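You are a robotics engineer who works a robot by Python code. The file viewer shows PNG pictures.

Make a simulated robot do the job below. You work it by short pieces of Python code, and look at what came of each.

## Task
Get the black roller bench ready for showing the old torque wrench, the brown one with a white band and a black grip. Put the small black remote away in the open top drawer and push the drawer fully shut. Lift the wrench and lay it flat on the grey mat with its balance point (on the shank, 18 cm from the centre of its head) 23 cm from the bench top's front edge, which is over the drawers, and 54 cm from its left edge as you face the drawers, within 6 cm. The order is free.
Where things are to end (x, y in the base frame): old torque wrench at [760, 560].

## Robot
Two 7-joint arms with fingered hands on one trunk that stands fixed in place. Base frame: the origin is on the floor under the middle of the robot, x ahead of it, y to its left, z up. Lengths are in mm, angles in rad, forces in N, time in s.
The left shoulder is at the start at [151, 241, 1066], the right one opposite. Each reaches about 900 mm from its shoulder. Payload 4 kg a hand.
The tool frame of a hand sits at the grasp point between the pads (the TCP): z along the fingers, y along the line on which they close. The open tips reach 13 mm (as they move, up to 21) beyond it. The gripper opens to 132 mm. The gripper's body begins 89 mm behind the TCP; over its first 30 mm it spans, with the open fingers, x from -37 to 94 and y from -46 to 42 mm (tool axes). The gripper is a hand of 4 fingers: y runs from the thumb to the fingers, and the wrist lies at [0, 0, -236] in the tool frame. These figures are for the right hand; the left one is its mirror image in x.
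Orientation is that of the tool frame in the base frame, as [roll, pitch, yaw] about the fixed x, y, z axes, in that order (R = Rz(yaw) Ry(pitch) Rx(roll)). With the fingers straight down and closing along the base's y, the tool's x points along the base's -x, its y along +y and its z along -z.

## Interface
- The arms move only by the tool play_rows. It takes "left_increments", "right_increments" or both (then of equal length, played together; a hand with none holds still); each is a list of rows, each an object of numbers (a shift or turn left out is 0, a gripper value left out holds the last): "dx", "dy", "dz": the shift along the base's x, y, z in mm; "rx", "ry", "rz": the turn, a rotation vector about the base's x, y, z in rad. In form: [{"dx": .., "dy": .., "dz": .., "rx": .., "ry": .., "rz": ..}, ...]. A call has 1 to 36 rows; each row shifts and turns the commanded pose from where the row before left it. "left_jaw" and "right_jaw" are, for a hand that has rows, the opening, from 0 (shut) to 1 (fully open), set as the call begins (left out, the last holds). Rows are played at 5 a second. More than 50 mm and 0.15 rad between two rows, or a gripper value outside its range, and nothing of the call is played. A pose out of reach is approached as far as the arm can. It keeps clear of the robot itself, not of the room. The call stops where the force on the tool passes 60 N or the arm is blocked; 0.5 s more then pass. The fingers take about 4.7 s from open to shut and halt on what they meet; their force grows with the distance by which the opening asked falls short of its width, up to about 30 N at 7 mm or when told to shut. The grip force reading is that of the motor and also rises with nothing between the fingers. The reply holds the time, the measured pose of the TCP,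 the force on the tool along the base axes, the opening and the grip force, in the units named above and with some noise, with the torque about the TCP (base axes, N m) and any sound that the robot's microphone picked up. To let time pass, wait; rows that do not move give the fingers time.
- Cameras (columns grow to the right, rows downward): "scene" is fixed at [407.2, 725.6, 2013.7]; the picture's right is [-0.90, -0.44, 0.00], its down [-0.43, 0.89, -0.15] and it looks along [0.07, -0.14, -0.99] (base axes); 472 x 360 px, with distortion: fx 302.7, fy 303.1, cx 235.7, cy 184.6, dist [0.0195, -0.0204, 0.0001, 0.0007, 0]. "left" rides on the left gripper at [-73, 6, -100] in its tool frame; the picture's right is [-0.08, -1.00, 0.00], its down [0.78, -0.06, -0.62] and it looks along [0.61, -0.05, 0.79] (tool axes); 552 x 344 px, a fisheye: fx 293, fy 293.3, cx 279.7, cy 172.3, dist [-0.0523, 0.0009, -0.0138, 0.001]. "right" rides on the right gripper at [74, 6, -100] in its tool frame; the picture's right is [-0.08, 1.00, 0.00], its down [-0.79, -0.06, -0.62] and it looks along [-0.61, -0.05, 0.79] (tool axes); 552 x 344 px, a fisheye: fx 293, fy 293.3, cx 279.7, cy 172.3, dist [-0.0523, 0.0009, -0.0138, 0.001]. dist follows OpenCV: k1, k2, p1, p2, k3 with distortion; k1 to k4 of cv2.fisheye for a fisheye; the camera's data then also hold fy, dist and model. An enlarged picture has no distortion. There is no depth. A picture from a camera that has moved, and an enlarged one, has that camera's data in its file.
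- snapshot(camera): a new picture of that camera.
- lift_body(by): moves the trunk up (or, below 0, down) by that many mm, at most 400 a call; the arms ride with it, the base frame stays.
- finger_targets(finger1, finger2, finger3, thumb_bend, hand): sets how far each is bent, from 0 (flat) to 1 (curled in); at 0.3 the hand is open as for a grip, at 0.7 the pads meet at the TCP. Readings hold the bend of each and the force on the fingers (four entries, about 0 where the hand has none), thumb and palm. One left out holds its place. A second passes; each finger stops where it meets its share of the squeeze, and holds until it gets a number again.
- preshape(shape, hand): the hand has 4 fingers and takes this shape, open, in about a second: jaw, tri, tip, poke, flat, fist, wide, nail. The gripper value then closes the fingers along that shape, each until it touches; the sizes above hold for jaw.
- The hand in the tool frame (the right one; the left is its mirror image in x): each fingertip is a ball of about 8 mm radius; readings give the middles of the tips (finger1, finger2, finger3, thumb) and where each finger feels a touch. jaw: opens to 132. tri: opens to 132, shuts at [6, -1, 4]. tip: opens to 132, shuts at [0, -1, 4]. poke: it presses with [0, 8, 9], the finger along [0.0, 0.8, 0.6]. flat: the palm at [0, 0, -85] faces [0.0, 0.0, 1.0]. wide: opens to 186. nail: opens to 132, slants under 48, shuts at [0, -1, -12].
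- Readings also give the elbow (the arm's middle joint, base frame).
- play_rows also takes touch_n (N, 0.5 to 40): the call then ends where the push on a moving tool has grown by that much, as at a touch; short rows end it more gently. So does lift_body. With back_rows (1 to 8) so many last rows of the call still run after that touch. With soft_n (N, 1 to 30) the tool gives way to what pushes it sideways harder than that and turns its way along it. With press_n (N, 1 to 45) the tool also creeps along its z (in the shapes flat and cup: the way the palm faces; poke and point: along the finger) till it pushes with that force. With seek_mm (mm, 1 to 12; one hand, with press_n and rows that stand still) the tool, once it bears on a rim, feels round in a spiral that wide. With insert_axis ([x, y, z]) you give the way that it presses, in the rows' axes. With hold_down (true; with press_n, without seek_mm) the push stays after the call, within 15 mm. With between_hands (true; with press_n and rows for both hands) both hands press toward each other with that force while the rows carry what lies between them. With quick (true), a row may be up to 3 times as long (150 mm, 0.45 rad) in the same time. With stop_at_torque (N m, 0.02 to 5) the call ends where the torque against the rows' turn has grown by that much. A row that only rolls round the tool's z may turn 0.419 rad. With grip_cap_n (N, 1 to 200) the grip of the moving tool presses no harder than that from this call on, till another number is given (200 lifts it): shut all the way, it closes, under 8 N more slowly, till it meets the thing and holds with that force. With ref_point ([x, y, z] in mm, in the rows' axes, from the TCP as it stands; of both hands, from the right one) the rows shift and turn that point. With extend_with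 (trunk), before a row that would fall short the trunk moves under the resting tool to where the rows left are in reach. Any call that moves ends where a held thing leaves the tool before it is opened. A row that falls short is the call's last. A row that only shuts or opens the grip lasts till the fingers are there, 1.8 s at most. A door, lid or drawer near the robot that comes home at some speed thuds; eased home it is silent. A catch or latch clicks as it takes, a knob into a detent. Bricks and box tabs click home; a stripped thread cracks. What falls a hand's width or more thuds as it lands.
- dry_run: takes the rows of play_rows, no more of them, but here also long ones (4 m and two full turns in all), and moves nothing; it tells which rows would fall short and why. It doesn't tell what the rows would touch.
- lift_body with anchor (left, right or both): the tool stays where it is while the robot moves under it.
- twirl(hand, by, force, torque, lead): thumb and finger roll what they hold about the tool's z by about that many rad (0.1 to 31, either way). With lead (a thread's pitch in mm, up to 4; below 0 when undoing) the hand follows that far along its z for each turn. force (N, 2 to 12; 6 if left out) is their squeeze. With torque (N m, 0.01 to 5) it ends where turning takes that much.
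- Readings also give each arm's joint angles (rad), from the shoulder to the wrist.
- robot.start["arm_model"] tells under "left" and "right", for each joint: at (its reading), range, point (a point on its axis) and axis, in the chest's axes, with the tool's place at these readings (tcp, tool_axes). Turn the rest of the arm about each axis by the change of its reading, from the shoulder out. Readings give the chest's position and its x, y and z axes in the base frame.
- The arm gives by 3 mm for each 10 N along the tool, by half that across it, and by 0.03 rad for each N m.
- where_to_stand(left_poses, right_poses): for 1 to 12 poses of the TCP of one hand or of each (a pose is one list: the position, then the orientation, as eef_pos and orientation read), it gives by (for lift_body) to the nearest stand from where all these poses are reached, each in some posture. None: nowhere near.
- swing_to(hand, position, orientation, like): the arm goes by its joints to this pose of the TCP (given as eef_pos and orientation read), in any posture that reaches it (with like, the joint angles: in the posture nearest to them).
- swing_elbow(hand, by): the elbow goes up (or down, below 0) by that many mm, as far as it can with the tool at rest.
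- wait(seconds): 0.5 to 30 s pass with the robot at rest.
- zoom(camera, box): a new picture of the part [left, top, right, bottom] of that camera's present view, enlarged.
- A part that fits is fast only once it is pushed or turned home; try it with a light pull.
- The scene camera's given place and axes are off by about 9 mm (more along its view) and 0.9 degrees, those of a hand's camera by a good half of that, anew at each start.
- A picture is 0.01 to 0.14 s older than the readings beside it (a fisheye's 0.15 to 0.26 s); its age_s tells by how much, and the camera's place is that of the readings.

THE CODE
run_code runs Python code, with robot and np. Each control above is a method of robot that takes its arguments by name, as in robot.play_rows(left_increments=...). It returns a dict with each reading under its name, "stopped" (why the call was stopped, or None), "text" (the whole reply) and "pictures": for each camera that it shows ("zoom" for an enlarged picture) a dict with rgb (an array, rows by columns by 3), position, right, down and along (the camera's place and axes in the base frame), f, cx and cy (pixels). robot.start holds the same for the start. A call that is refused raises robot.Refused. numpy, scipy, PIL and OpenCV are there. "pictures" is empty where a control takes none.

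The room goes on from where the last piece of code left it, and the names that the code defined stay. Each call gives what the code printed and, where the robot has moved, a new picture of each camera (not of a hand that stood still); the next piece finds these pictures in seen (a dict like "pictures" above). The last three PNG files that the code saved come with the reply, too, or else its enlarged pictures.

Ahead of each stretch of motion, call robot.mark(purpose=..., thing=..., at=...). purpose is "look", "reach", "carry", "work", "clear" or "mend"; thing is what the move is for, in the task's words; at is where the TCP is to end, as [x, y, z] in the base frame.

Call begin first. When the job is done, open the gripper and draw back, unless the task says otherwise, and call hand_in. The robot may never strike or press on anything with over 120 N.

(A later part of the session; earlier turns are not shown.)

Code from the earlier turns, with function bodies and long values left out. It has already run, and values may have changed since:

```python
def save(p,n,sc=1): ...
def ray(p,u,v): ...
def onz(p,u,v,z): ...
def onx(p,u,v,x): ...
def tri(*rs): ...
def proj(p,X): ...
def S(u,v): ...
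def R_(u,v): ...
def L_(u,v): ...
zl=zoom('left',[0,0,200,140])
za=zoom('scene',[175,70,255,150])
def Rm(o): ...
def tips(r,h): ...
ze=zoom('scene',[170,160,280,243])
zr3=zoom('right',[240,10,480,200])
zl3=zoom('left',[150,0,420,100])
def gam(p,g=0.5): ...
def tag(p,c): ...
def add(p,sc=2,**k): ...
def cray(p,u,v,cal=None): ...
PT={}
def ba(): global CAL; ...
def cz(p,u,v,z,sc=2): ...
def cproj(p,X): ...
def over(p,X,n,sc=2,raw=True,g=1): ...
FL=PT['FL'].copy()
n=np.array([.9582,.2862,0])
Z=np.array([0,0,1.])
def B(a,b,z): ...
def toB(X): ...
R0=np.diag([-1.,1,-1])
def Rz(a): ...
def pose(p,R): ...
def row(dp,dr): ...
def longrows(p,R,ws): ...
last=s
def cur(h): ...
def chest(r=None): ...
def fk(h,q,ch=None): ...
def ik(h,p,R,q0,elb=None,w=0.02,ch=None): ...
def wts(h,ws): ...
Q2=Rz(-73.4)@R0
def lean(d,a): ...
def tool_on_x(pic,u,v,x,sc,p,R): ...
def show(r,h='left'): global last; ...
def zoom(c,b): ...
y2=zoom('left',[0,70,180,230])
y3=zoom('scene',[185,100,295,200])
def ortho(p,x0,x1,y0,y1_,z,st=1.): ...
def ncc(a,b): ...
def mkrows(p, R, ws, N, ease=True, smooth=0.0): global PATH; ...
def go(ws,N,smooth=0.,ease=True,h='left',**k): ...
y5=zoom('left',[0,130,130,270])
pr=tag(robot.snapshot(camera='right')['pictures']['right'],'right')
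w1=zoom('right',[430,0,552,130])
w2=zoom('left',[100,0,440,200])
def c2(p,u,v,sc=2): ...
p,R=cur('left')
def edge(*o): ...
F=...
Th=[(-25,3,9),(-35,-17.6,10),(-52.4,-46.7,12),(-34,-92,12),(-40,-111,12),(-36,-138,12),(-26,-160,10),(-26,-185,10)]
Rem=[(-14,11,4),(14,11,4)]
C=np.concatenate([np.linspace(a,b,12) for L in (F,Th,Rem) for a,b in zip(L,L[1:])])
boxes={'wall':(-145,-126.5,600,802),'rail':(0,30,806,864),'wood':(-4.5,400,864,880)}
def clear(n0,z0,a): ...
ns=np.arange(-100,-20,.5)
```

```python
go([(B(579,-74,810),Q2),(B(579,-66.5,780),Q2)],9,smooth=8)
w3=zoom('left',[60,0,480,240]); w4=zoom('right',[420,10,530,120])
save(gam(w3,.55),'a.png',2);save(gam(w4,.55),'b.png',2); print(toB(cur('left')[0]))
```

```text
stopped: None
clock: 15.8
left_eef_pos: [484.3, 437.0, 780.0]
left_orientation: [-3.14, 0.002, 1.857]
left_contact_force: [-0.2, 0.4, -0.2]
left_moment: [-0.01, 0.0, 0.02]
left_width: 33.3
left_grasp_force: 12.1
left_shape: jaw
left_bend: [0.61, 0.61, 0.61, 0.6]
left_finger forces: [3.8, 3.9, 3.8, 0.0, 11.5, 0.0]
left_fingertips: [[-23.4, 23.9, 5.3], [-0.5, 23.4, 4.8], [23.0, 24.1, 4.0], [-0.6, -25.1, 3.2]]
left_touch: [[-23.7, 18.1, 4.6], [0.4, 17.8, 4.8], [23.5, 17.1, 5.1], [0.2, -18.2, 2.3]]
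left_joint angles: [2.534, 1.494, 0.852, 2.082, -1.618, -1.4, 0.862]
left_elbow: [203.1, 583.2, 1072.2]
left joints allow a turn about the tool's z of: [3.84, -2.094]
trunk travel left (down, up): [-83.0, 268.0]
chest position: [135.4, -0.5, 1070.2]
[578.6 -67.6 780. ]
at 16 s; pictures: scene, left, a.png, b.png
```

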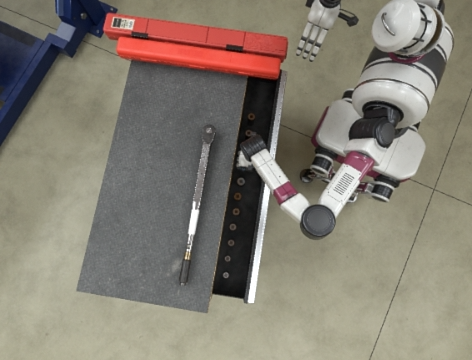

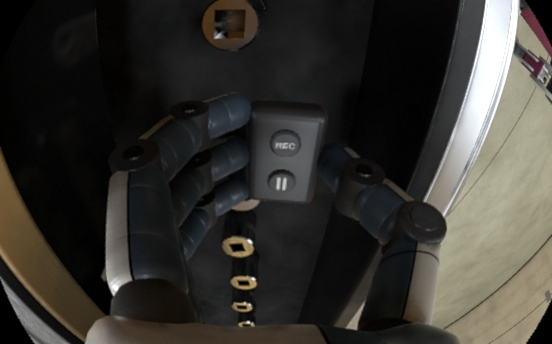

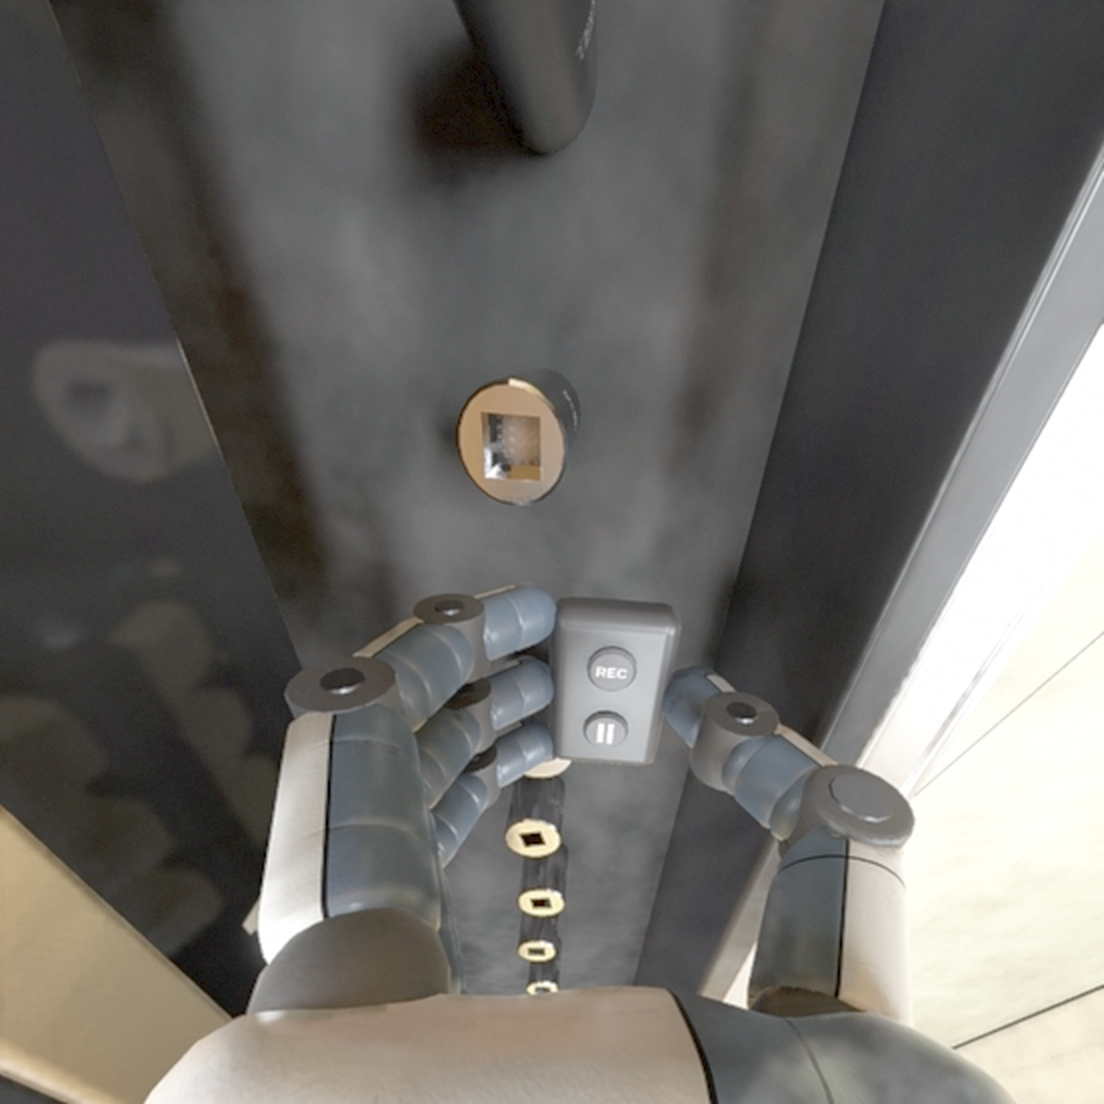

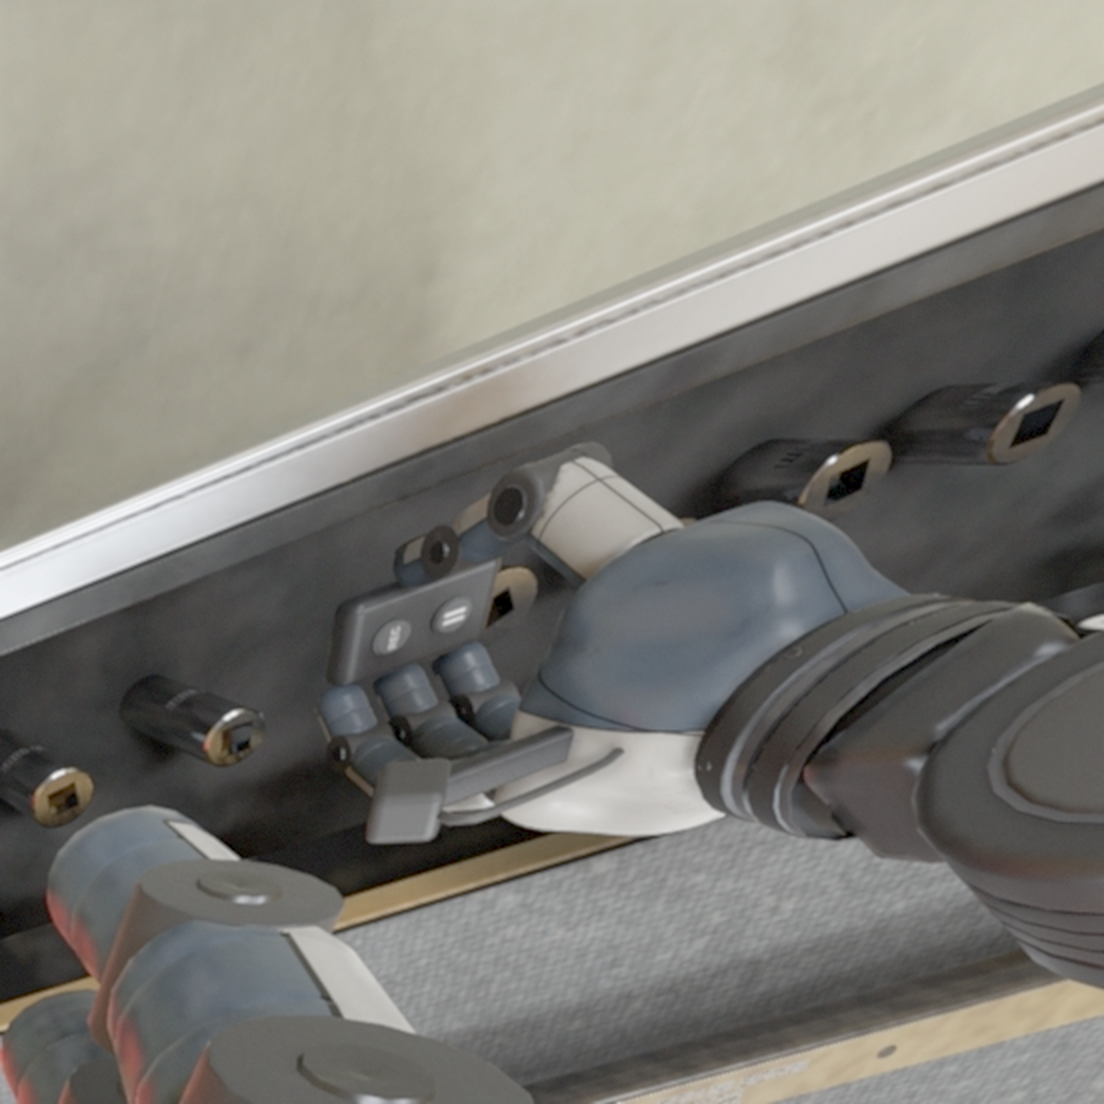

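```python
print('wall top inner',edge((w2,820,360),(w2,735,725),(w3,1030,310),(w3,850,690)))
print('floor-wall',edge((w2,745,340),(w2,697,630),(w3,883,0),(w3,760,490),(w3,635,985)))
print('rail lower',edge((w2,303,360),(w2,340,590),(w3,180,338),(w3,275,600)))
print('wood lower',edge((w2,208,360),(w2,280,680),(w3,0,806),(w3,228,1015)))
print('t1',toB(tri(c2(w2,499,352),c2(w3,512,445))[0]),'s6',toB(tri(c2(w3,533,839),c2(zl3,315,397))[0]))
for z in (690,695,700,705): print(z,toB(cz(w3,760,490,z)),toB(cz(w3,545,153,z)),toB(cz(w2,525,107,z)),toB(PT['t2']))
```

```text
wall top inner (array([-129.2,  796.2]), array([ 0.2, -0.2, -0.3,  0.3]))
floor-wall (array([-128.1,  694.9]), array([-0.2,  0.3, -1.1, -0.4,  1.4]))
rail lower (array([  2.3, 799.6]), array([ 0.3, -0.3,  0.4, -0.4]))
wood lower (array([ -2. , 858.9]), array([ 0.6, -0.6, -0. ,  0. ]))
t1 [641.2 -44.3 773.7] s6 [449.1 -39.3 734.7]
690 [ 619.4 -129.2  690. ] [701.6 -44.1 690. ] [701.9 -44.2 690. ] [717.9 -42.6 770.5]
695 [ 620.4 -127.6  695. ] [700.5 -44.6 695. ] [701.2 -44.7 695. ] [717.9 -42.6 770.5]
700 [ 621.4 -125.9  700. ] [699.5 -45.  700. ] [700.5 -45.1 700. ] [717.9 -42.6 770.5]
705 [ 622.4 -124.3  705. ] [698.5 -45.5 705. ] [699.8 -45.6 705. ] [717.9 -42.6 770.5]
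at 16 s; pictures: none, as the robot has not moved
```

```python
go([(B(579,-60,757),Q2),(B(579,-55,728),Q2),(B(579,-54.5,701),Q2)],18,smooth=4,ease=False,touch_n=2.5)
print(toB(cur('left')[0]))
w4=zoom('right',[400,0,510,110]);save(gam(w4,.55),'b.png',1.6)
```

```text
stopped: stopped in row 18 (left hand): the force on the tool changed by as much as was asked; the commanded pose now lies on the row's line, as far along as the tool got
clock: 20.1
left_eef_pos: [497.0, 438.2, 705.5]
left_orientation: [3.142, 0.004, 1.865]
left_contact_force: [0.2, -0.4, 0.9]
left_moment: [0.0, 0.01, 0.01]
left_width: 33.5
left_grasp_force: 11.9
left_shape: jaw
left_bend: [0.61, 0.61, 0.61, 0.6]
left_finger forces: [3.8, 3.9, 3.9, 0.0, 11.6, 0.0]
left_fingertips: [[-22.7, 22.9, 4.9], [-0.6, 23.3, 4.9], [22.5, 22.8, 4.4], [-0.6, -25.1, 3.2]]
left_touch: [[-23.3, 17.1, 5.1], [0.1, 17.1, 5.3], [22.7, 16.9, 5.4], [-0.7, -18.6, 4.0]]
left_joint angles: [2.384, 1.375, 0.747, 1.976, -1.674, -1.141, 0.885]
left_elbow: [243.8, 571.9, 1075.5]
left joints allow a turn about the tool's z of: [3.84, -2.094]
trunk travel left (down, up): [-82.0, 269.0]
chest position: [134.6, -0.5, 1071.4]
stopped in row 18 (left hand): the force on the tool changed by as much as was asked; the commanded pose now lies on the row's line, as far along as the tool got
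[581.1 -55.1 705.5]
at 20 s; pictures: scene, left, b.png
```

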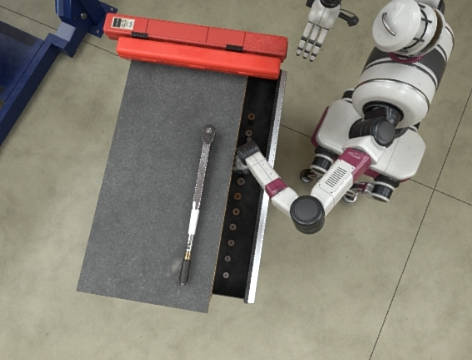

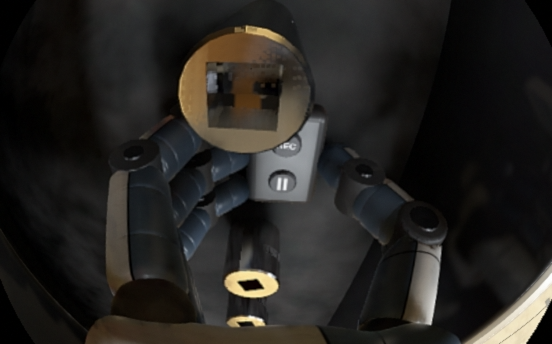

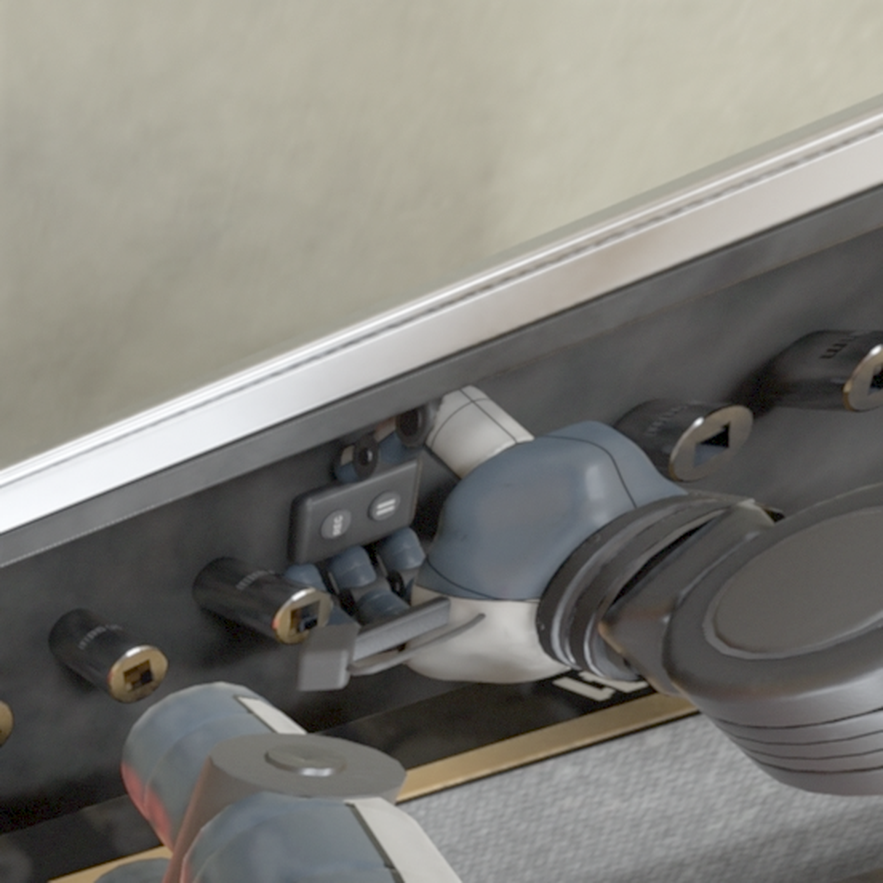

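```python
robot.mark(purpose='clear',thing='small black remote',at=[float(x) for x in B(579,-80,835).round()])
r=robot.play_rows(left_increments=[{}],left_jaw=0.315); last=r
print(r['left_width'],r['left_finger forces'],r['left_contact_force'],r['stopped'])
if max(r['left_finger forces'])<1:
    go([(B(580,-56,730),Q2)],3)
Pp=lean(n,12)@Q2
for ee in (520,470,430,400):
    ws=[(B(579,-60,757),Q2),(B(579,-73,805),Q2),(B(572,-85,850),Q2),(B(ee+15,-228,845),Pp),(B(ee,-228,750),Pp),(B(ee,-55,750),Pp)]
    print(ee,robot.dry_run(left_increments=longrows(*cur('left'),ws))['text'].split('\n')[0], ik('left',ws[3][0],Pp,np.array(last['left_joint angles'])))
```

```text
41.3 [0.0, 0.0, 0.1, 0.0, 0.0, 0.0] [-1.4, -0.3, 0.4] None
stopped: None
clock: 22.4
left_eef_pos: [496.7, 439.6, 729.8]
left_orientation: [-3.141, -0.006, 1.864]
left_contact_force: [0.6, 0.1, 1.1]
left_moment: [0.02, 0.01, 0.04]
left_width: 42.0
left_grasp_force: 0.0
left_shape: jaw
left_bend: [0.58, 0.58, 0.58, 0.57]
left_finger forces: [0.0, 0.0, 0.0, 0.1, 0.0, 0.0]
left_fingertips: [[-23.0, 28.3, 5.3], [-0.1, 28.7, 4.8], [22.7, 27.4, 5.3], [0.0, -29.5, 3.4]]
left_joint angles: [2.443, 1.403, 0.766, 2.002, -1.656, -1.225, 0.88]
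left_elbow: [233.1, 577.4, 1079.4]
left joints allow a turn about the tool's z of: [3.84, -2.094]
trunk travel left (down, up): [-82.0, 269.0]
chest position: [134.6, -0.4, 1071.5]
520 left hand would fall short: row 4, 5 (row 4: joint 4 at its end (1 is at the shoulder); short by 51.0 mm and 0.07 rad; another posture of the arm reaches the last pose; with extend_with the robot looks for a place from which the rows are in reach) (array([ 0.648,  2.566,  2.216,  2.513, -1.125, -0.44 ,  0.381]), np.float64(30.2), np.float64(0.079), array([ 107.,  448., 1335.]))
470 left hand would fall short: row 4, 5 (row 4: joint 4 at its end (1 is at the shoulder); short by 27.0 mm and 0.035 rad; another posture of the arm reaches the last pose; with extend_with the robot looks for a place from which the rows are in reach) (array([ 0.815,  2.566,  2.028,  2.513, -1.273, -0.473,  0.356]), np.float64(8.7), np.float64(0.023), array([  59.,  451., 1320.]))
430 every row is in reach (array([ 2.109,  2.371,  1.576,  2.456, -1.633, -1.502,  0.374]), np.float64(0.0), np.float64(0.0), array([ -70.,  502., 1036.]))
400 every row is in reach (array([ 2.148,  2.395,  1.567,  2.372, -1.632, -1.529,  0.264]), np.float64(0.0), np.float64(0.0), array([ -75.,  496., 1026.]))
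at 22 s; pictures: scene, left
```

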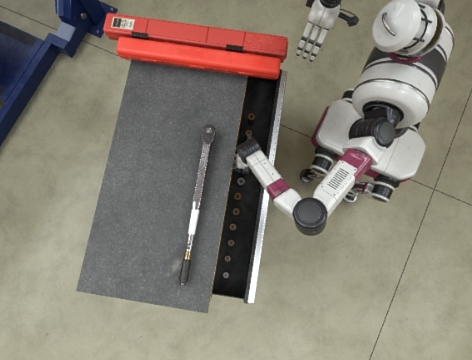

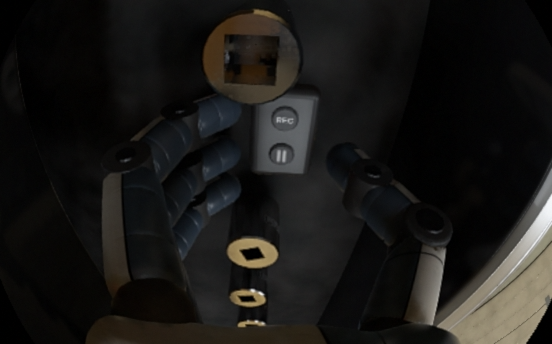

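```python
ws=[(B(579,-59.5,757),Q2),(B(579,-72,805),Q2),(B(574,-86,855),Q2),(B(425,-215,848),Pp),(B(408,-228,815),Pp),(B(408,-224,750),Pp)]
rows=mkrows(*cur('left'),ws,23,True,14)
print([(tuple(toB(x[:3]).round()),round(clear(*toB(x[:3])[1:],np.degrees(np.linalg.norm(x[3:]))).min(),1)) for x in PATH].__repr__().replace('np.float64',''))
robot.mark(purpose='reach',thing='open top drawer',at=[float(x) for x in ws[-1][0].round()])
go(ws,23,smooth=14,left_jaw=0.15)
print(toB(cur('left')[0]))
```

```text
[(((580.0), (-55.0), (730.0)), (7.1)), (((580.0), (-56.0), (735.0)), (6.1)), (((579.0), (-58.0), (746.0)), (4.1)), (((579.0), (-61.0), (762.0)), (2.1)), (((579.0), (-66.0), (783.0)), (8.8)), (((578.0), (-72.0), (804.0)), (14.0)), (((577.0), (-78.0), (825.0)), (15.6)), (((574.0), (-84.0), (844.0)), (23.1)), (((564.0), (-94.0), (853.0)), (36.1)), (((549.0), (-108.0), (854.0)), (36.6)), (((533.0), (-122.0), (853.0)), (35.3)), (((517.0), (-136.0), (852.0)), (34.4)), (((501.0), (-150.0), (852.0)), (34.8)), (((485.0), (-163.0), (851.0)), (35.7)), (((468.0), (-177.0), (850.0)), (38.7)), (((452.0), (-191.0), (849.0)), (42.8)), (((437.0), (-205.0), (848.0)), (49.1)), (((423.0), (-216.0), (840.0)), (51.8)), (((414.0), (-224.0), (824.0)), (49.8)), (((409.0), (-227.0), (804.0)), (43.9)), (((408.0), (-226.0), (783.0)), (37.8)), (((408.0), (-225.0), (766.0)), (34.4)), (((408.0), (-224.0), (755.0)), (32.1)), (((408.0), (-224.0), (750.0)), (31.3))]
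stopped: None
clock: 27.3
left_eef_pos: [282.7, 556.3, 751.3]
left_orientation: [2.935, -0.006, 1.861]
left_contact_force: [0.4, -0.2, -0.4]
left_moment: [0.01, 0.0, -0.01]
left_width: 20.5
left_grasp_force: 0.1
left_shape: jaw
left_bend: [0.64, 0.64, 0.64, 0.64]
left_finger forces: [0.0, 0.0, 0.0, 0.0, 0.0, 0.0]
left_fingertips: [[-22.3, 18.2, 4.6], [1.0, 18.5, 5.2], [22.9, 18.2, 4.8], [0.1, -19.5, 3.3]]
left_joint angles: [2.297, 2.44, 1.203, 2.314, -1.901, -1.414, 0.202]
left_elbow: [-73.6, 485.8, 977.4]
left joints allow a turn about the tool's z of: [3.316, -2.793]
trunk travel left (down, up): [-82.0, 269.0]
chest position: [134.1, -0.4, 1071.8]
[ 406.6 -226.6  751.3]
at 27 s; pictures: scene, left
```

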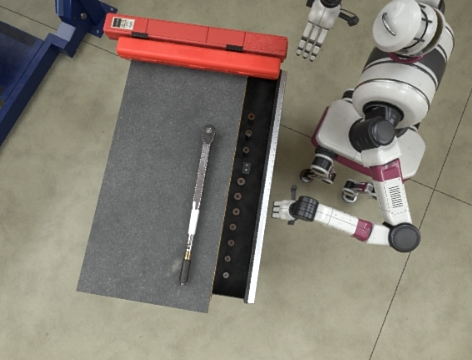

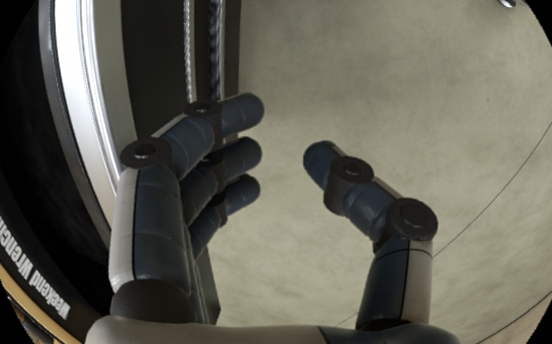

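```python
w5=zoom('left',[20,0,280,200]); w6=zoom('scene',[200,95,340,290])
save(gam(w5,.65),'a.png',2);save(gam(w6,.6),'b.png',2)
print(toB(w5['position']))
print(cproj(w5,[B(460,-129,796),B(460,-145,796),B(460,-162,796),B(460,-162,776),B(460,-145,685),B(460,-15,675)])*2)
```

```text
[ 480.6 -240.9  850. ]
[[435.042 806.144]
 [516.109 818.479]
 [606.504 832.233]
 [698.912 803.634]
 [851.04  736.544]
 [552.958 696.787]]
at 27 s; pictures: a.png, b.png
```

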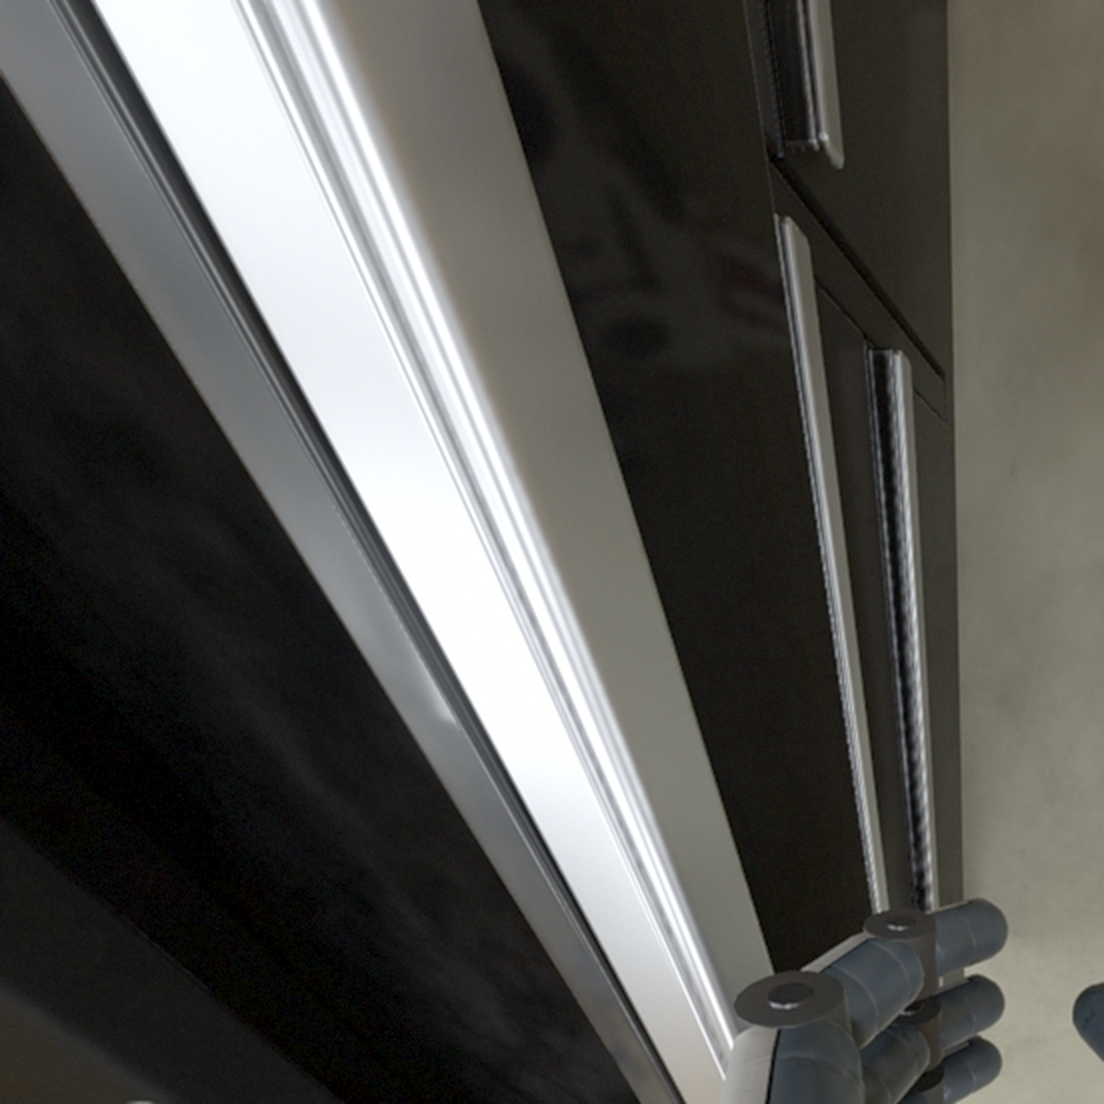

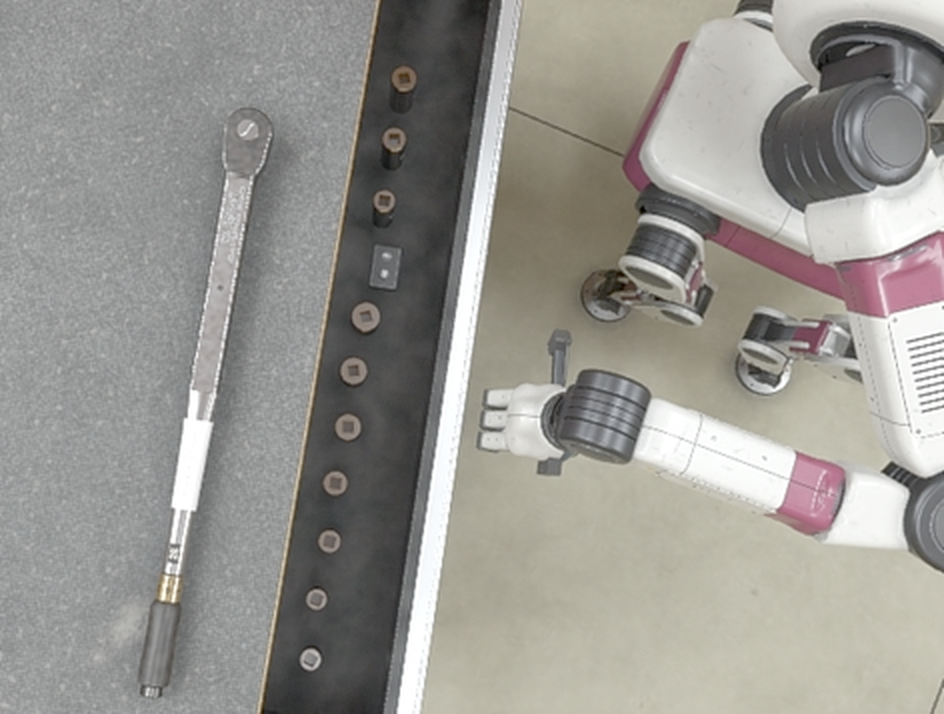

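```python
robot.mark(purpose='work',thing='top drawer',at=[float(x) for x in B(408,-60,734).round()])
steps=[(4,-6),(6,-7),(6,-4),(5,0),(5,0),(7,0),(9,0)]+[(11,0)]*7+[(9,0),(6,0)]
print(sum(a for a,b in steps))
rows=[row(a*n+b*Z,[0,0,0]) for a,b in steps]
print(robot.dry_run(left_increments=rows)['text'].split('\n')[0])
show(robot.play_rows(left_increments=rows)); print(toB(cur('left')[0]))
```

```text
134
every row is in reach
stopped: None
clock: 31.0
left_eef_pos: [413.2, 594.4, 733.2]
left_orientation: [2.934, -0.005, 1.863]
left_contact_force: [-0.5, -0.1, -0.4]
left_moment: [-0.01, -0.05, 0.01]
left_width: 19.8
left_grasp_force: 0.1
left_shape: jaw
left_bend: [0.64, 0.64, 0.63, 0.64]
left_finger forces: [0.0, 0.7, 0.2, 0.0, 0.0, 0.0]
left_fingertips: [[-23.1, 17.9, 6.1], [1.0, 18.5, 5.2], [23.0, 19.2, 5.5], [0.1, -19.5, 3.3]]
left_touch: [-, [0.2, 55.5, -40.2], -, -]
left_joint angles: [2.454, 2.014, 0.984, 1.988, -1.887, -1.312, 0.34]
left_elbow: [48.9, 564.2, 993.3]
left joints allow a turn about the tool's z of: [3.316, -2.793]
trunk travel left (down, up): [-82.0, 269.0]
chest position: [134.8, -0.4, 1071.2]
[407.5 -90.7 733.2]
at 31 s; pictures: scene, left
```

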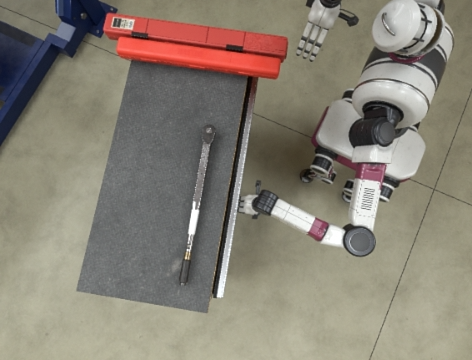

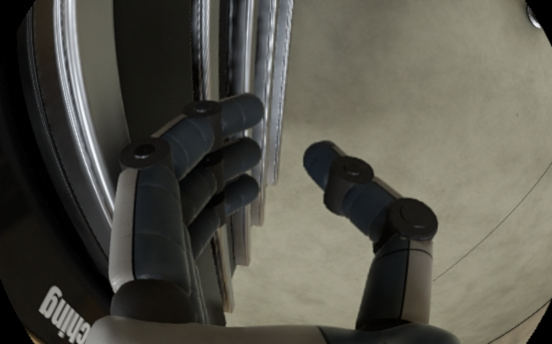

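```python
show(robot.play_rows(left_increments=[row(3.5*n,[0,0,0])]*13,touch_n=18)); print(toB(cur('left')[0]))
w7=zoom('left',[20,0,280,200]); w8=zoom('right',[240,10,480,200]); w9=zoom('scene',[170,235,280,318])
save(gam(w7,.55),'a.png',1.6);save(gam(w8,.55),'b.png',1.6);save(gam(w9,.6),'c.png',2)
```

```text
stopped: stopped in row 10 (left hand): the force on the tool changed by as much as was asked; the commanded pose now lies on the row's line, as far along as the tool got
clock: 33.5
left_eef_pos: [433.6, 600.4, 731.8]
left_orientation: [2.918, -0.001, 1.866]
left_contact_force: [-6.8, -0.9, -1.6]
left_moment: [0.04, -0.27, -0.01]
left_width: 20.1
left_grasp_force: 0.1
left_shape: jaw
left_bend: [0.64, 0.64, 0.64, 0.64]
left_finger forces: [2.9, 2.3, 1.5, 0.0, 0.0, 0.0]
left_fingertips: [[-23.3, 17.0, 4.3], [1.0, 18.5, 5.2], [23.5, 17.5, 5.4], [0.1, -19.5, 3.3]]
left_touch: [[-23.2, 55.2, -40.4], [-0.5, 54.9, -40.4], [23.1, 54.8, -39.2], -]
left_joint angles: [2.463, 1.951, 0.956, 1.932, -1.871, -1.269, 0.354]
left_elbow: [70.2, 567.1, 1001.2]
left joints allow a turn about the tool's z of: [3.316, -2.793]
trunk travel left (down, up): [-82.0, 269.0]
chest position: [134.6, -0.3, 1071.2]
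heard: click
stopped in row 10 (left hand): the force on the tool changed by as much as was asked; the commanded pose now lies on the row's line, as far along as the tool got
[407.5 -69.4 731.8]
at 34 s; pictures: scene, left, a.png, b.png, c.png
```

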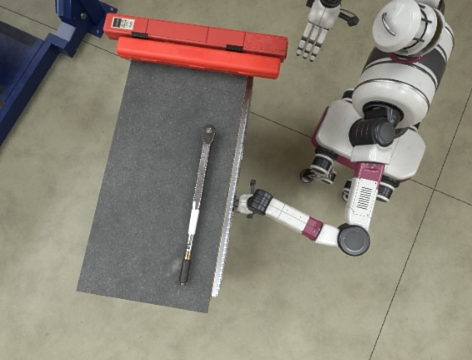

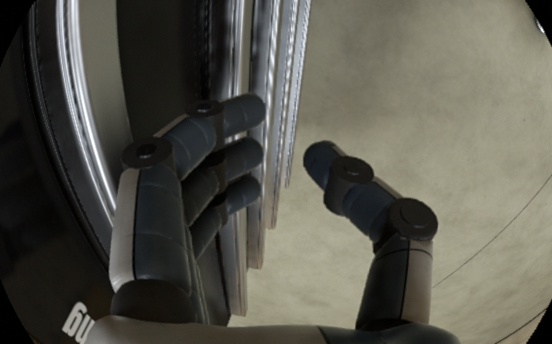

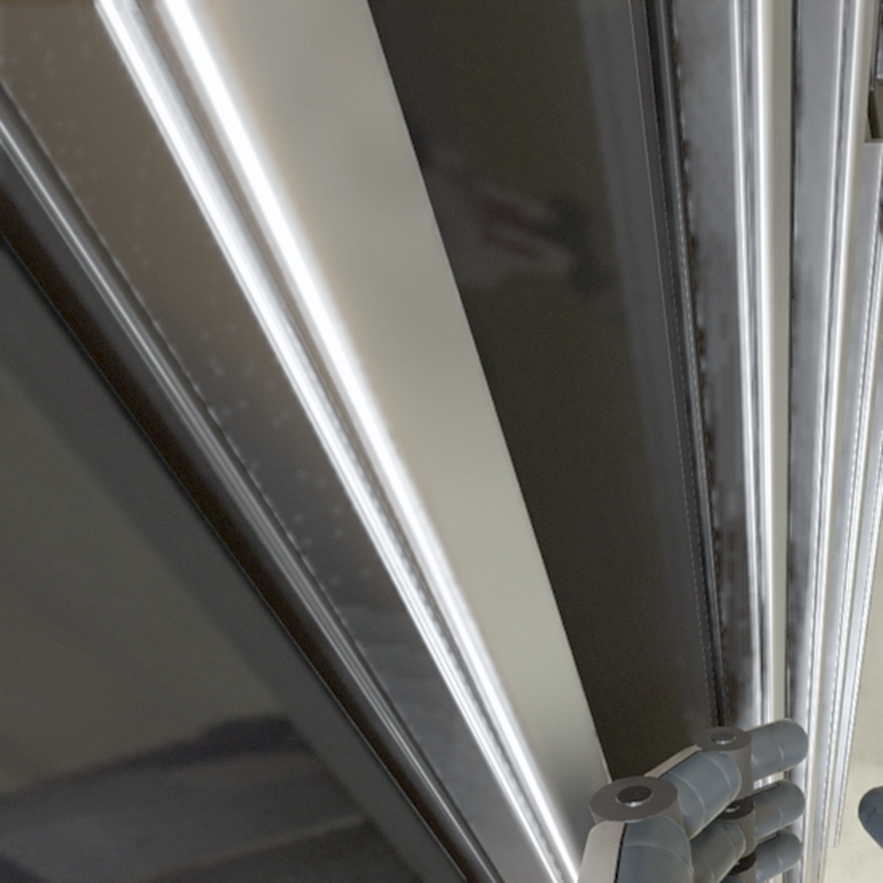

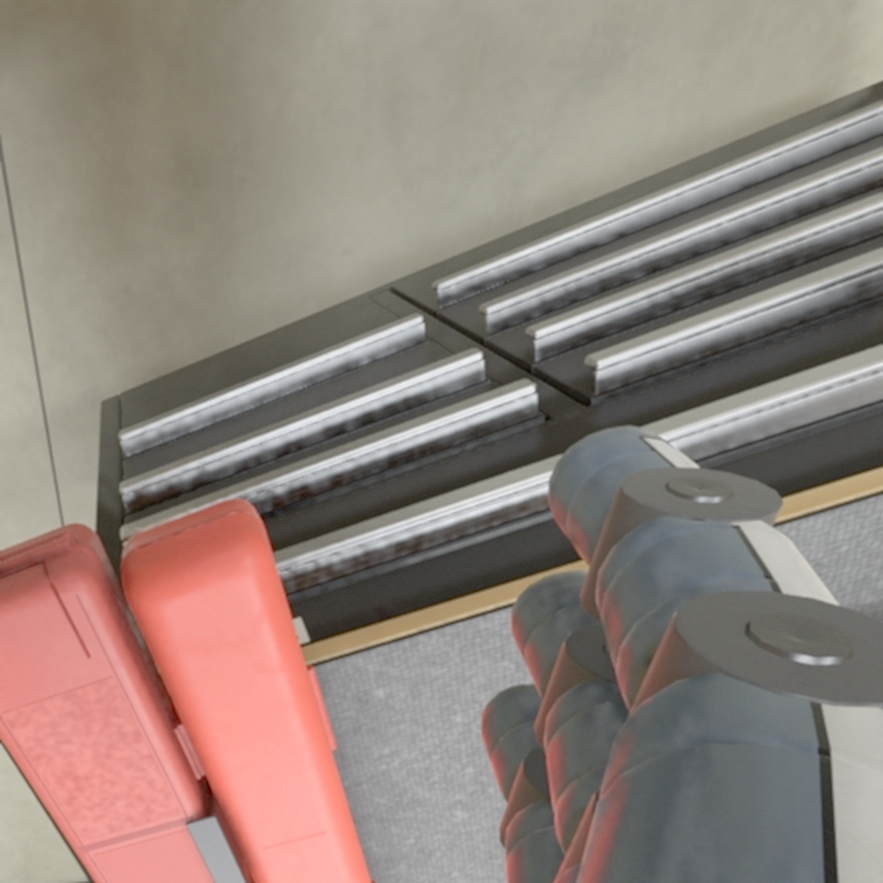

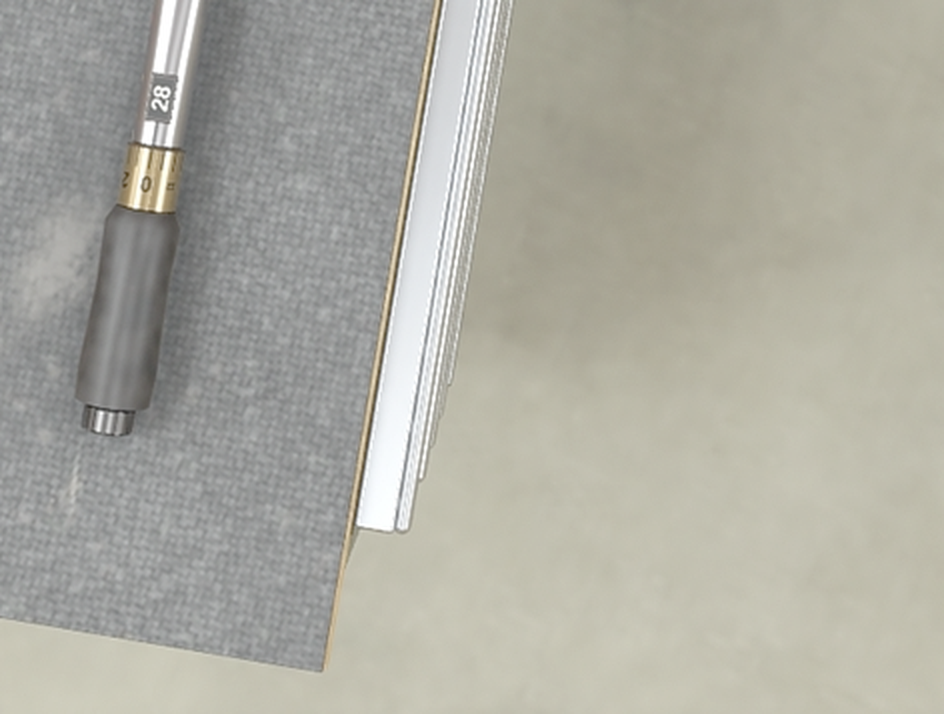

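```python
print('top handle',edge((w9,412,520),(w7,500*1.25,405*1.25)))
print('2nd handle',edge((w9,427,470),(w7,789*1.25,400*1.25)))
print('3rd handle',edge((w9,437,435),(w7,845*1.25,400*1.25)))
hc,er=tri(c2(za,416,539),c2(y5,835,545)); print('head centre',hc,er)
dt,er=tri(c2(y5,201,637),c2(y2,604,595),c2(zl,924,409),c2(ze,269,119)); print('dot',dt,er)
u=PT['n28']-hc; u[2]=0; u/=np.linalg.norm(u); print(u,np.degrees(np.arctan2(u[1],u[0])), hc+180*u, np.cross(dt-hc,u)[2])
# shank's side profile seen from y5: rays cut with the vertical planes at the shank's sides
m=np.array([u[1],-u[0],0])
def onplane(pic,a,b,off):
    o,d=c2(pic,a,b); X=o+d*((dt+off*m-o)@m)/(d@m); return np.array([(X-hc)@u,X[2]]).round(1)
print('width',[(cz(ze,a,b,908)-dt)@m for a,b in [(236,115),(305,123)]],[(cz(ze,a,b,917)-dt)@m for a,b in [(241,115),(296,123)]])
for off in (12,14): print(off,onplane(y5,200,592,off),onplane(y5,250,523,off), onplane(zl,1000,437,-off),onplane(zl,1000,462,-off))
```

```text
top handle (array([-24.1, 774.6]), array([-0.,  0.]))
2nd handle (array([-24.3, 637.9]), array([-0., -0.]))
3rd handle (array([-24.5, 533.9]), array([0., 0.]))
head centre [671.2 417.1 921.6] [0.1, 0.1]
dot [622.4 576.3 916. ] [0.7, 0.7, 0.2, 0.4]
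[-0.291  0.957  0.   ] 106.91043599291375 [618.842 589.317 921.6  ] -0.3823849570428166
width [np.float64(15.594518527984048), np.float64(-14.46670144108359)] [np.float64(12.068394582303934), np.float64(-11.819975601687407)]
12 [146.3 915.8] [171.8 891.9] [139.1 909.9] [144.8 887.5]
14 [138.1 918.7] [162.9 895.5] [138.3 916.5] [143.9 894.5]
at 34 s; pictures: none, as the robot has not moved
```

```python
QW=Rz(-73.1)@R0; G=np.array([618.8,589.3,907.])
for a in (6,7,8,9):
    T=lean(m,a)@QW
    ws=[(B(408,-105,750),Pp),(B(415,-100,905),Pp),(B(445,10,975),T),(G+[-5,-1.5,62],T),(G+[0,0,28],T)]
    print(a,robot.dry_run(left_increments=longrows(*cur('left'),ws+[(G,T),(G+[0,0,45],T),([700,572,950],T),([760,560,932],T),([760,560,902],T)]))['text'].split('\n')[0][:150])
T=lean(m,8)@QW
ws=[(B(408,-105,750),Pp),(B(415,-100,905),Pp),(B(445,10,975),T),(G+[-5,-1.5,62],T),(G+[0,0,28],T)]
robot.mark(purpose='reach',thing='old torque wrench',at=[619,589,907])
go(ws,19,smooth=18,left_jaw=0.42)
w10=zoom('left',[150,0,420,300]); over(w10,list(tips(last,'left'))+[dt,[618.8,589.3,915.5]],'a.png',2,raw=False,g=.8)
```

```text
6 left hand would fall short: row 9, 10 (row 9: the arm is stretched; short by 19.0 mm and 0.0 rad; the last pose is in reach with the trunk moved by -5
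7 left hand would fall short: row 9, 10 (row 9: the arm is stretched; short by 12.0 mm and 0.0 rad; the last pose is in reach with the trunk moved by -5
8 left hand would fall short: row 9 (row 9: the arm is stretched; short by 7.0 mm and 0.0 rad; another posture of the arm reaches the last pose; with ex
9 every row is in reach
stopped: None
clock: 37.9
left_eef_pos: [621.0, 588.6, 934.9]
left_orientation: [3.015, 0.002, 1.861]
left_contact_force: [-0.1, 0.2, 0.1]
left_moment: [-0.01, 0.01, -0.01]
left_width: 55.3
left_grasp_force: 0.1
left_shape: jaw
left_bend: [0.53, 0.53, 0.53, 0.53]
left_finger forces: [0.0, 0.0, 0.0, 0.0, 0.0, 0.1]
left_fingertips: [[-23.3, 35.7, 4.7], [0.0, 35.9, 4.7], [23.2, 35.3, 4.6], [-0.2, -37.2, 2.9]]
left_joint angles: [2.396, 1.25, 1.33, 1.279, -1.529, -1.63, 0.307]
left_elbow: [281.0, 557.9, 1107.8]
left joints allow a turn about the tool's z of: [3.316, -2.618]
trunk travel left (down, up): [-82.0, 269.0]
chest position: [134.8, -0.4, 1071.3]
at 38 s; pictures: scene, left, a.png
```

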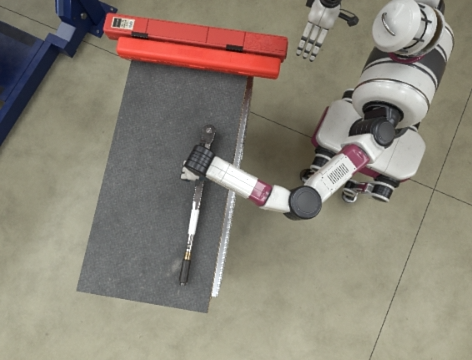

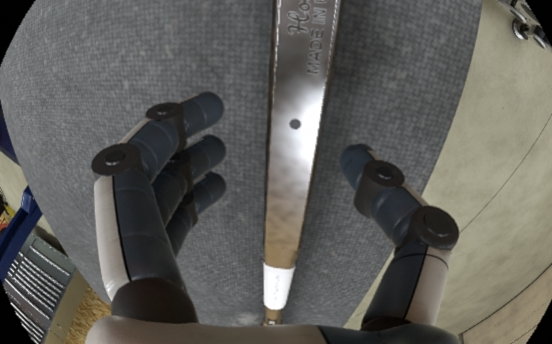

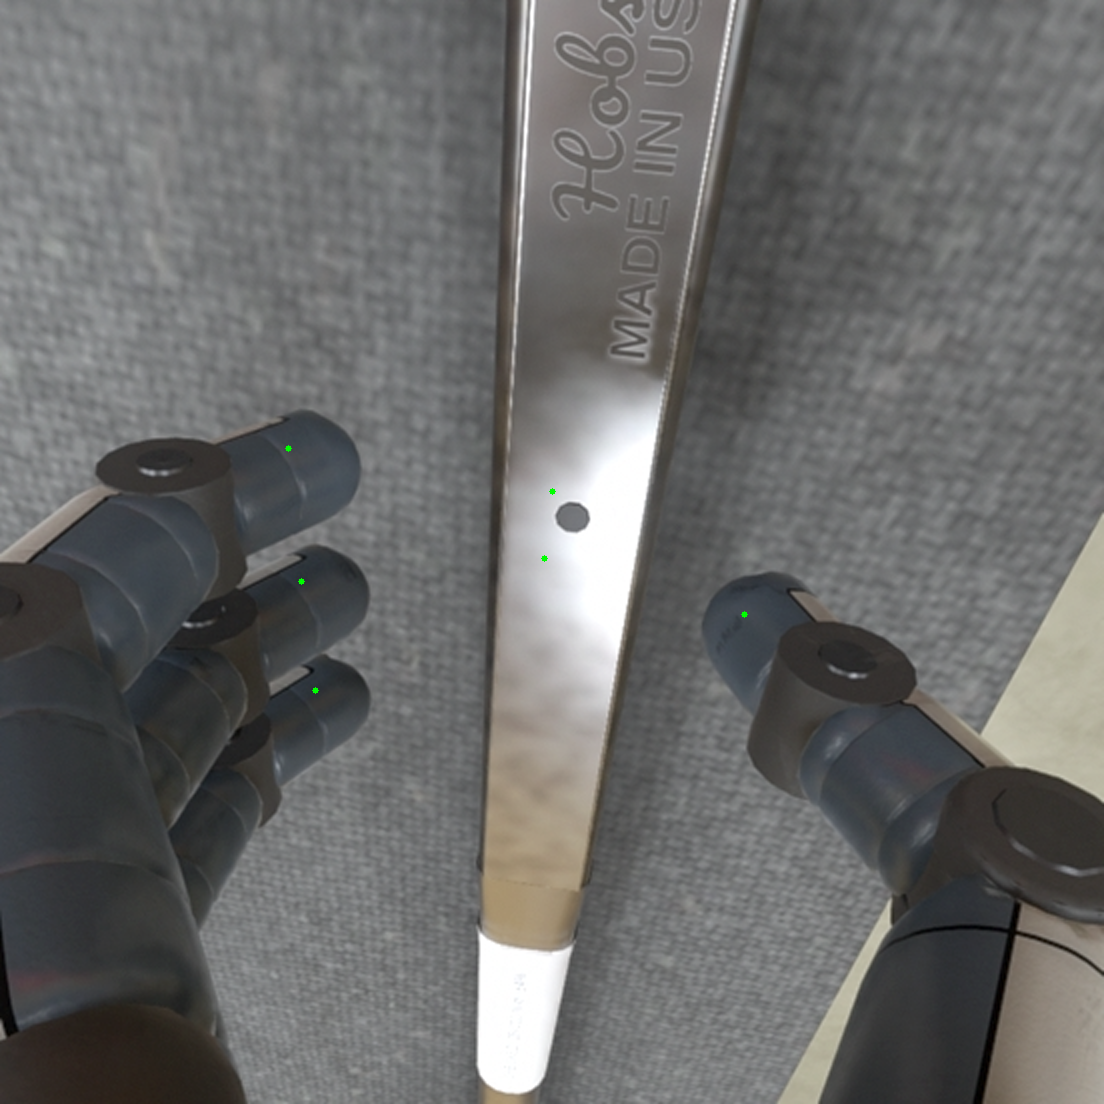

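```python
p,R=cur('left')
for nm,a,b,z in [('dot',572,517,916),('top',633,0,919),('neck',533,882,912.5)]:
    X=cz(w10,a,b,z); print(nm,X.round(1),'along',((X-G)@u).round(1),'across',((X-G)@m).round(1))
print('TCP',(p-G)@u,(p-G)@m)
for (a,b),t in zip([(305,462),(320,594),(328,698),(757,625)],tips(last,'left')):
    X=cz(w10,a,b,t[2]); print(((X-t)@u).round(1),((X-t)@m).round(1))
print(tri(c2(w10,572,517),c2(y5,201,637),c2(y2,604,595),c2(zl,924,409)))
print('mat edge',toB(cz(w10,1104,515,880)),toB(cz(w10,783,1100,880)))
print('w',(cz(w10,491,517,911)-G)@m,(cz(w10,661,525,911)-G)@m)
```

```text
dot [617.4 579.4 916. ] along -9.1 across -4.2
top [637.7 511.7 919. ] along -79.7 across -4.4
neck [586.2 680.  912.5] along 96.2 across -4.9
TCP -1.3096606565791205 1.9012598361636035
1.9 -2.4
2.0 -3.1
1.5 -2.2
1.9 -2.6
(array([620.7, 578. , 915.5]), [3.5, 1.1, 0.7, 2.4])
mat edge [476.5  -5.  880. ] [222.6  -6.2 880. ]
w 10.537681579240248 -19.903971508730923
at 38 s; pictures: none, as the robot has not moved
```

```python
G2=G+1.5*u-1.7*m+[0,0,-1]
go([(G2,T)],4)
show(robot.play_rows(left_increments=[{}],left_jaw=0,grip_cap_n=200))
w11=zoom('left',[150,0,420,300]); save(gam(w11,.8),'a.png',2)
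```

```text
stopped: None
clock: 39.1
left_eef_pos: [618.2, 590.4, 908.0]
left_orientation: [3.006, 0.001, 1.861]
left_contact_force: [0.1, 0.2, 0.2]
left_moment: [-0.03, -0.02, 0.01]
left_width: 55.3
left_grasp_force: 0.1
left_shape: jaw
left_bend: [0.53, 0.53, 0.53, 0.53]
left_finger forces: [0.0, 0.0, 0.1, 0.1, 0.0, 0.0]
left_fingertips: [[-23.3, 35.7, 4.7], [0.0, 35.9, 4.7], [23.2, 35.3, 4.6], [-0.2, -37.2, 2.9]]
left_joint angles: [2.365, 1.286, 1.304, 1.328, -1.534, -1.56, 0.321]
left_elbow: [270.2, 562.5, 1103.8]
left joints allow a turn about the tool's z of: [3.316, -2.618]
trunk travel left (down, up): [-82.0, 269.0]
chest position: [134.9, -0.4, 1071.3]
stopped: None
clock: 41.1
left_eef_pos: [618.0, 590.5, 907.8]
left_orientation: [3.006, 0.001, 1.861]
left_contact_force: [0.5, -0.4, 0.2]
left_mean force: [0.74, 0.3, 0.11]
left_moment: [0.0, -0.03, 0.03]
left_width: 26.4
left_grasp_force: 30.3
left_shape: jaw
left_bend: [0.62, 0.63, 0.63, 0.62]
left_finger forces: [8.7, 9.9, 8.9, 0.0, 27.3, 0.0]
left_fingertips: [[-22.5, 21.0, 4.9], [0.6, 20.6, 4.7], [23.0, 19.5, 5.5], [-0.1, -22.4, 3.5]]
left_touch: [[-22.8, 14.9, 3.8], [-0.1, 15.6, 5.0], [23.0, 15.6, 5.1], [-0.6, -15.8, 3.2]]
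left_joint angles: [2.365, 1.286, 1.304, 1.328, -1.534, -1.562, 0.321]
left_elbow: [270.2, 562.5, 1103.8]
left joints allow a turn about the tool's z of: [3.316, -2.618]
trunk travel left (down, up): [-82.0, 269.0]
chest position: [135.0, -0.3, 1071.2]
at 41 s; pictures: scene, left, a.png
```

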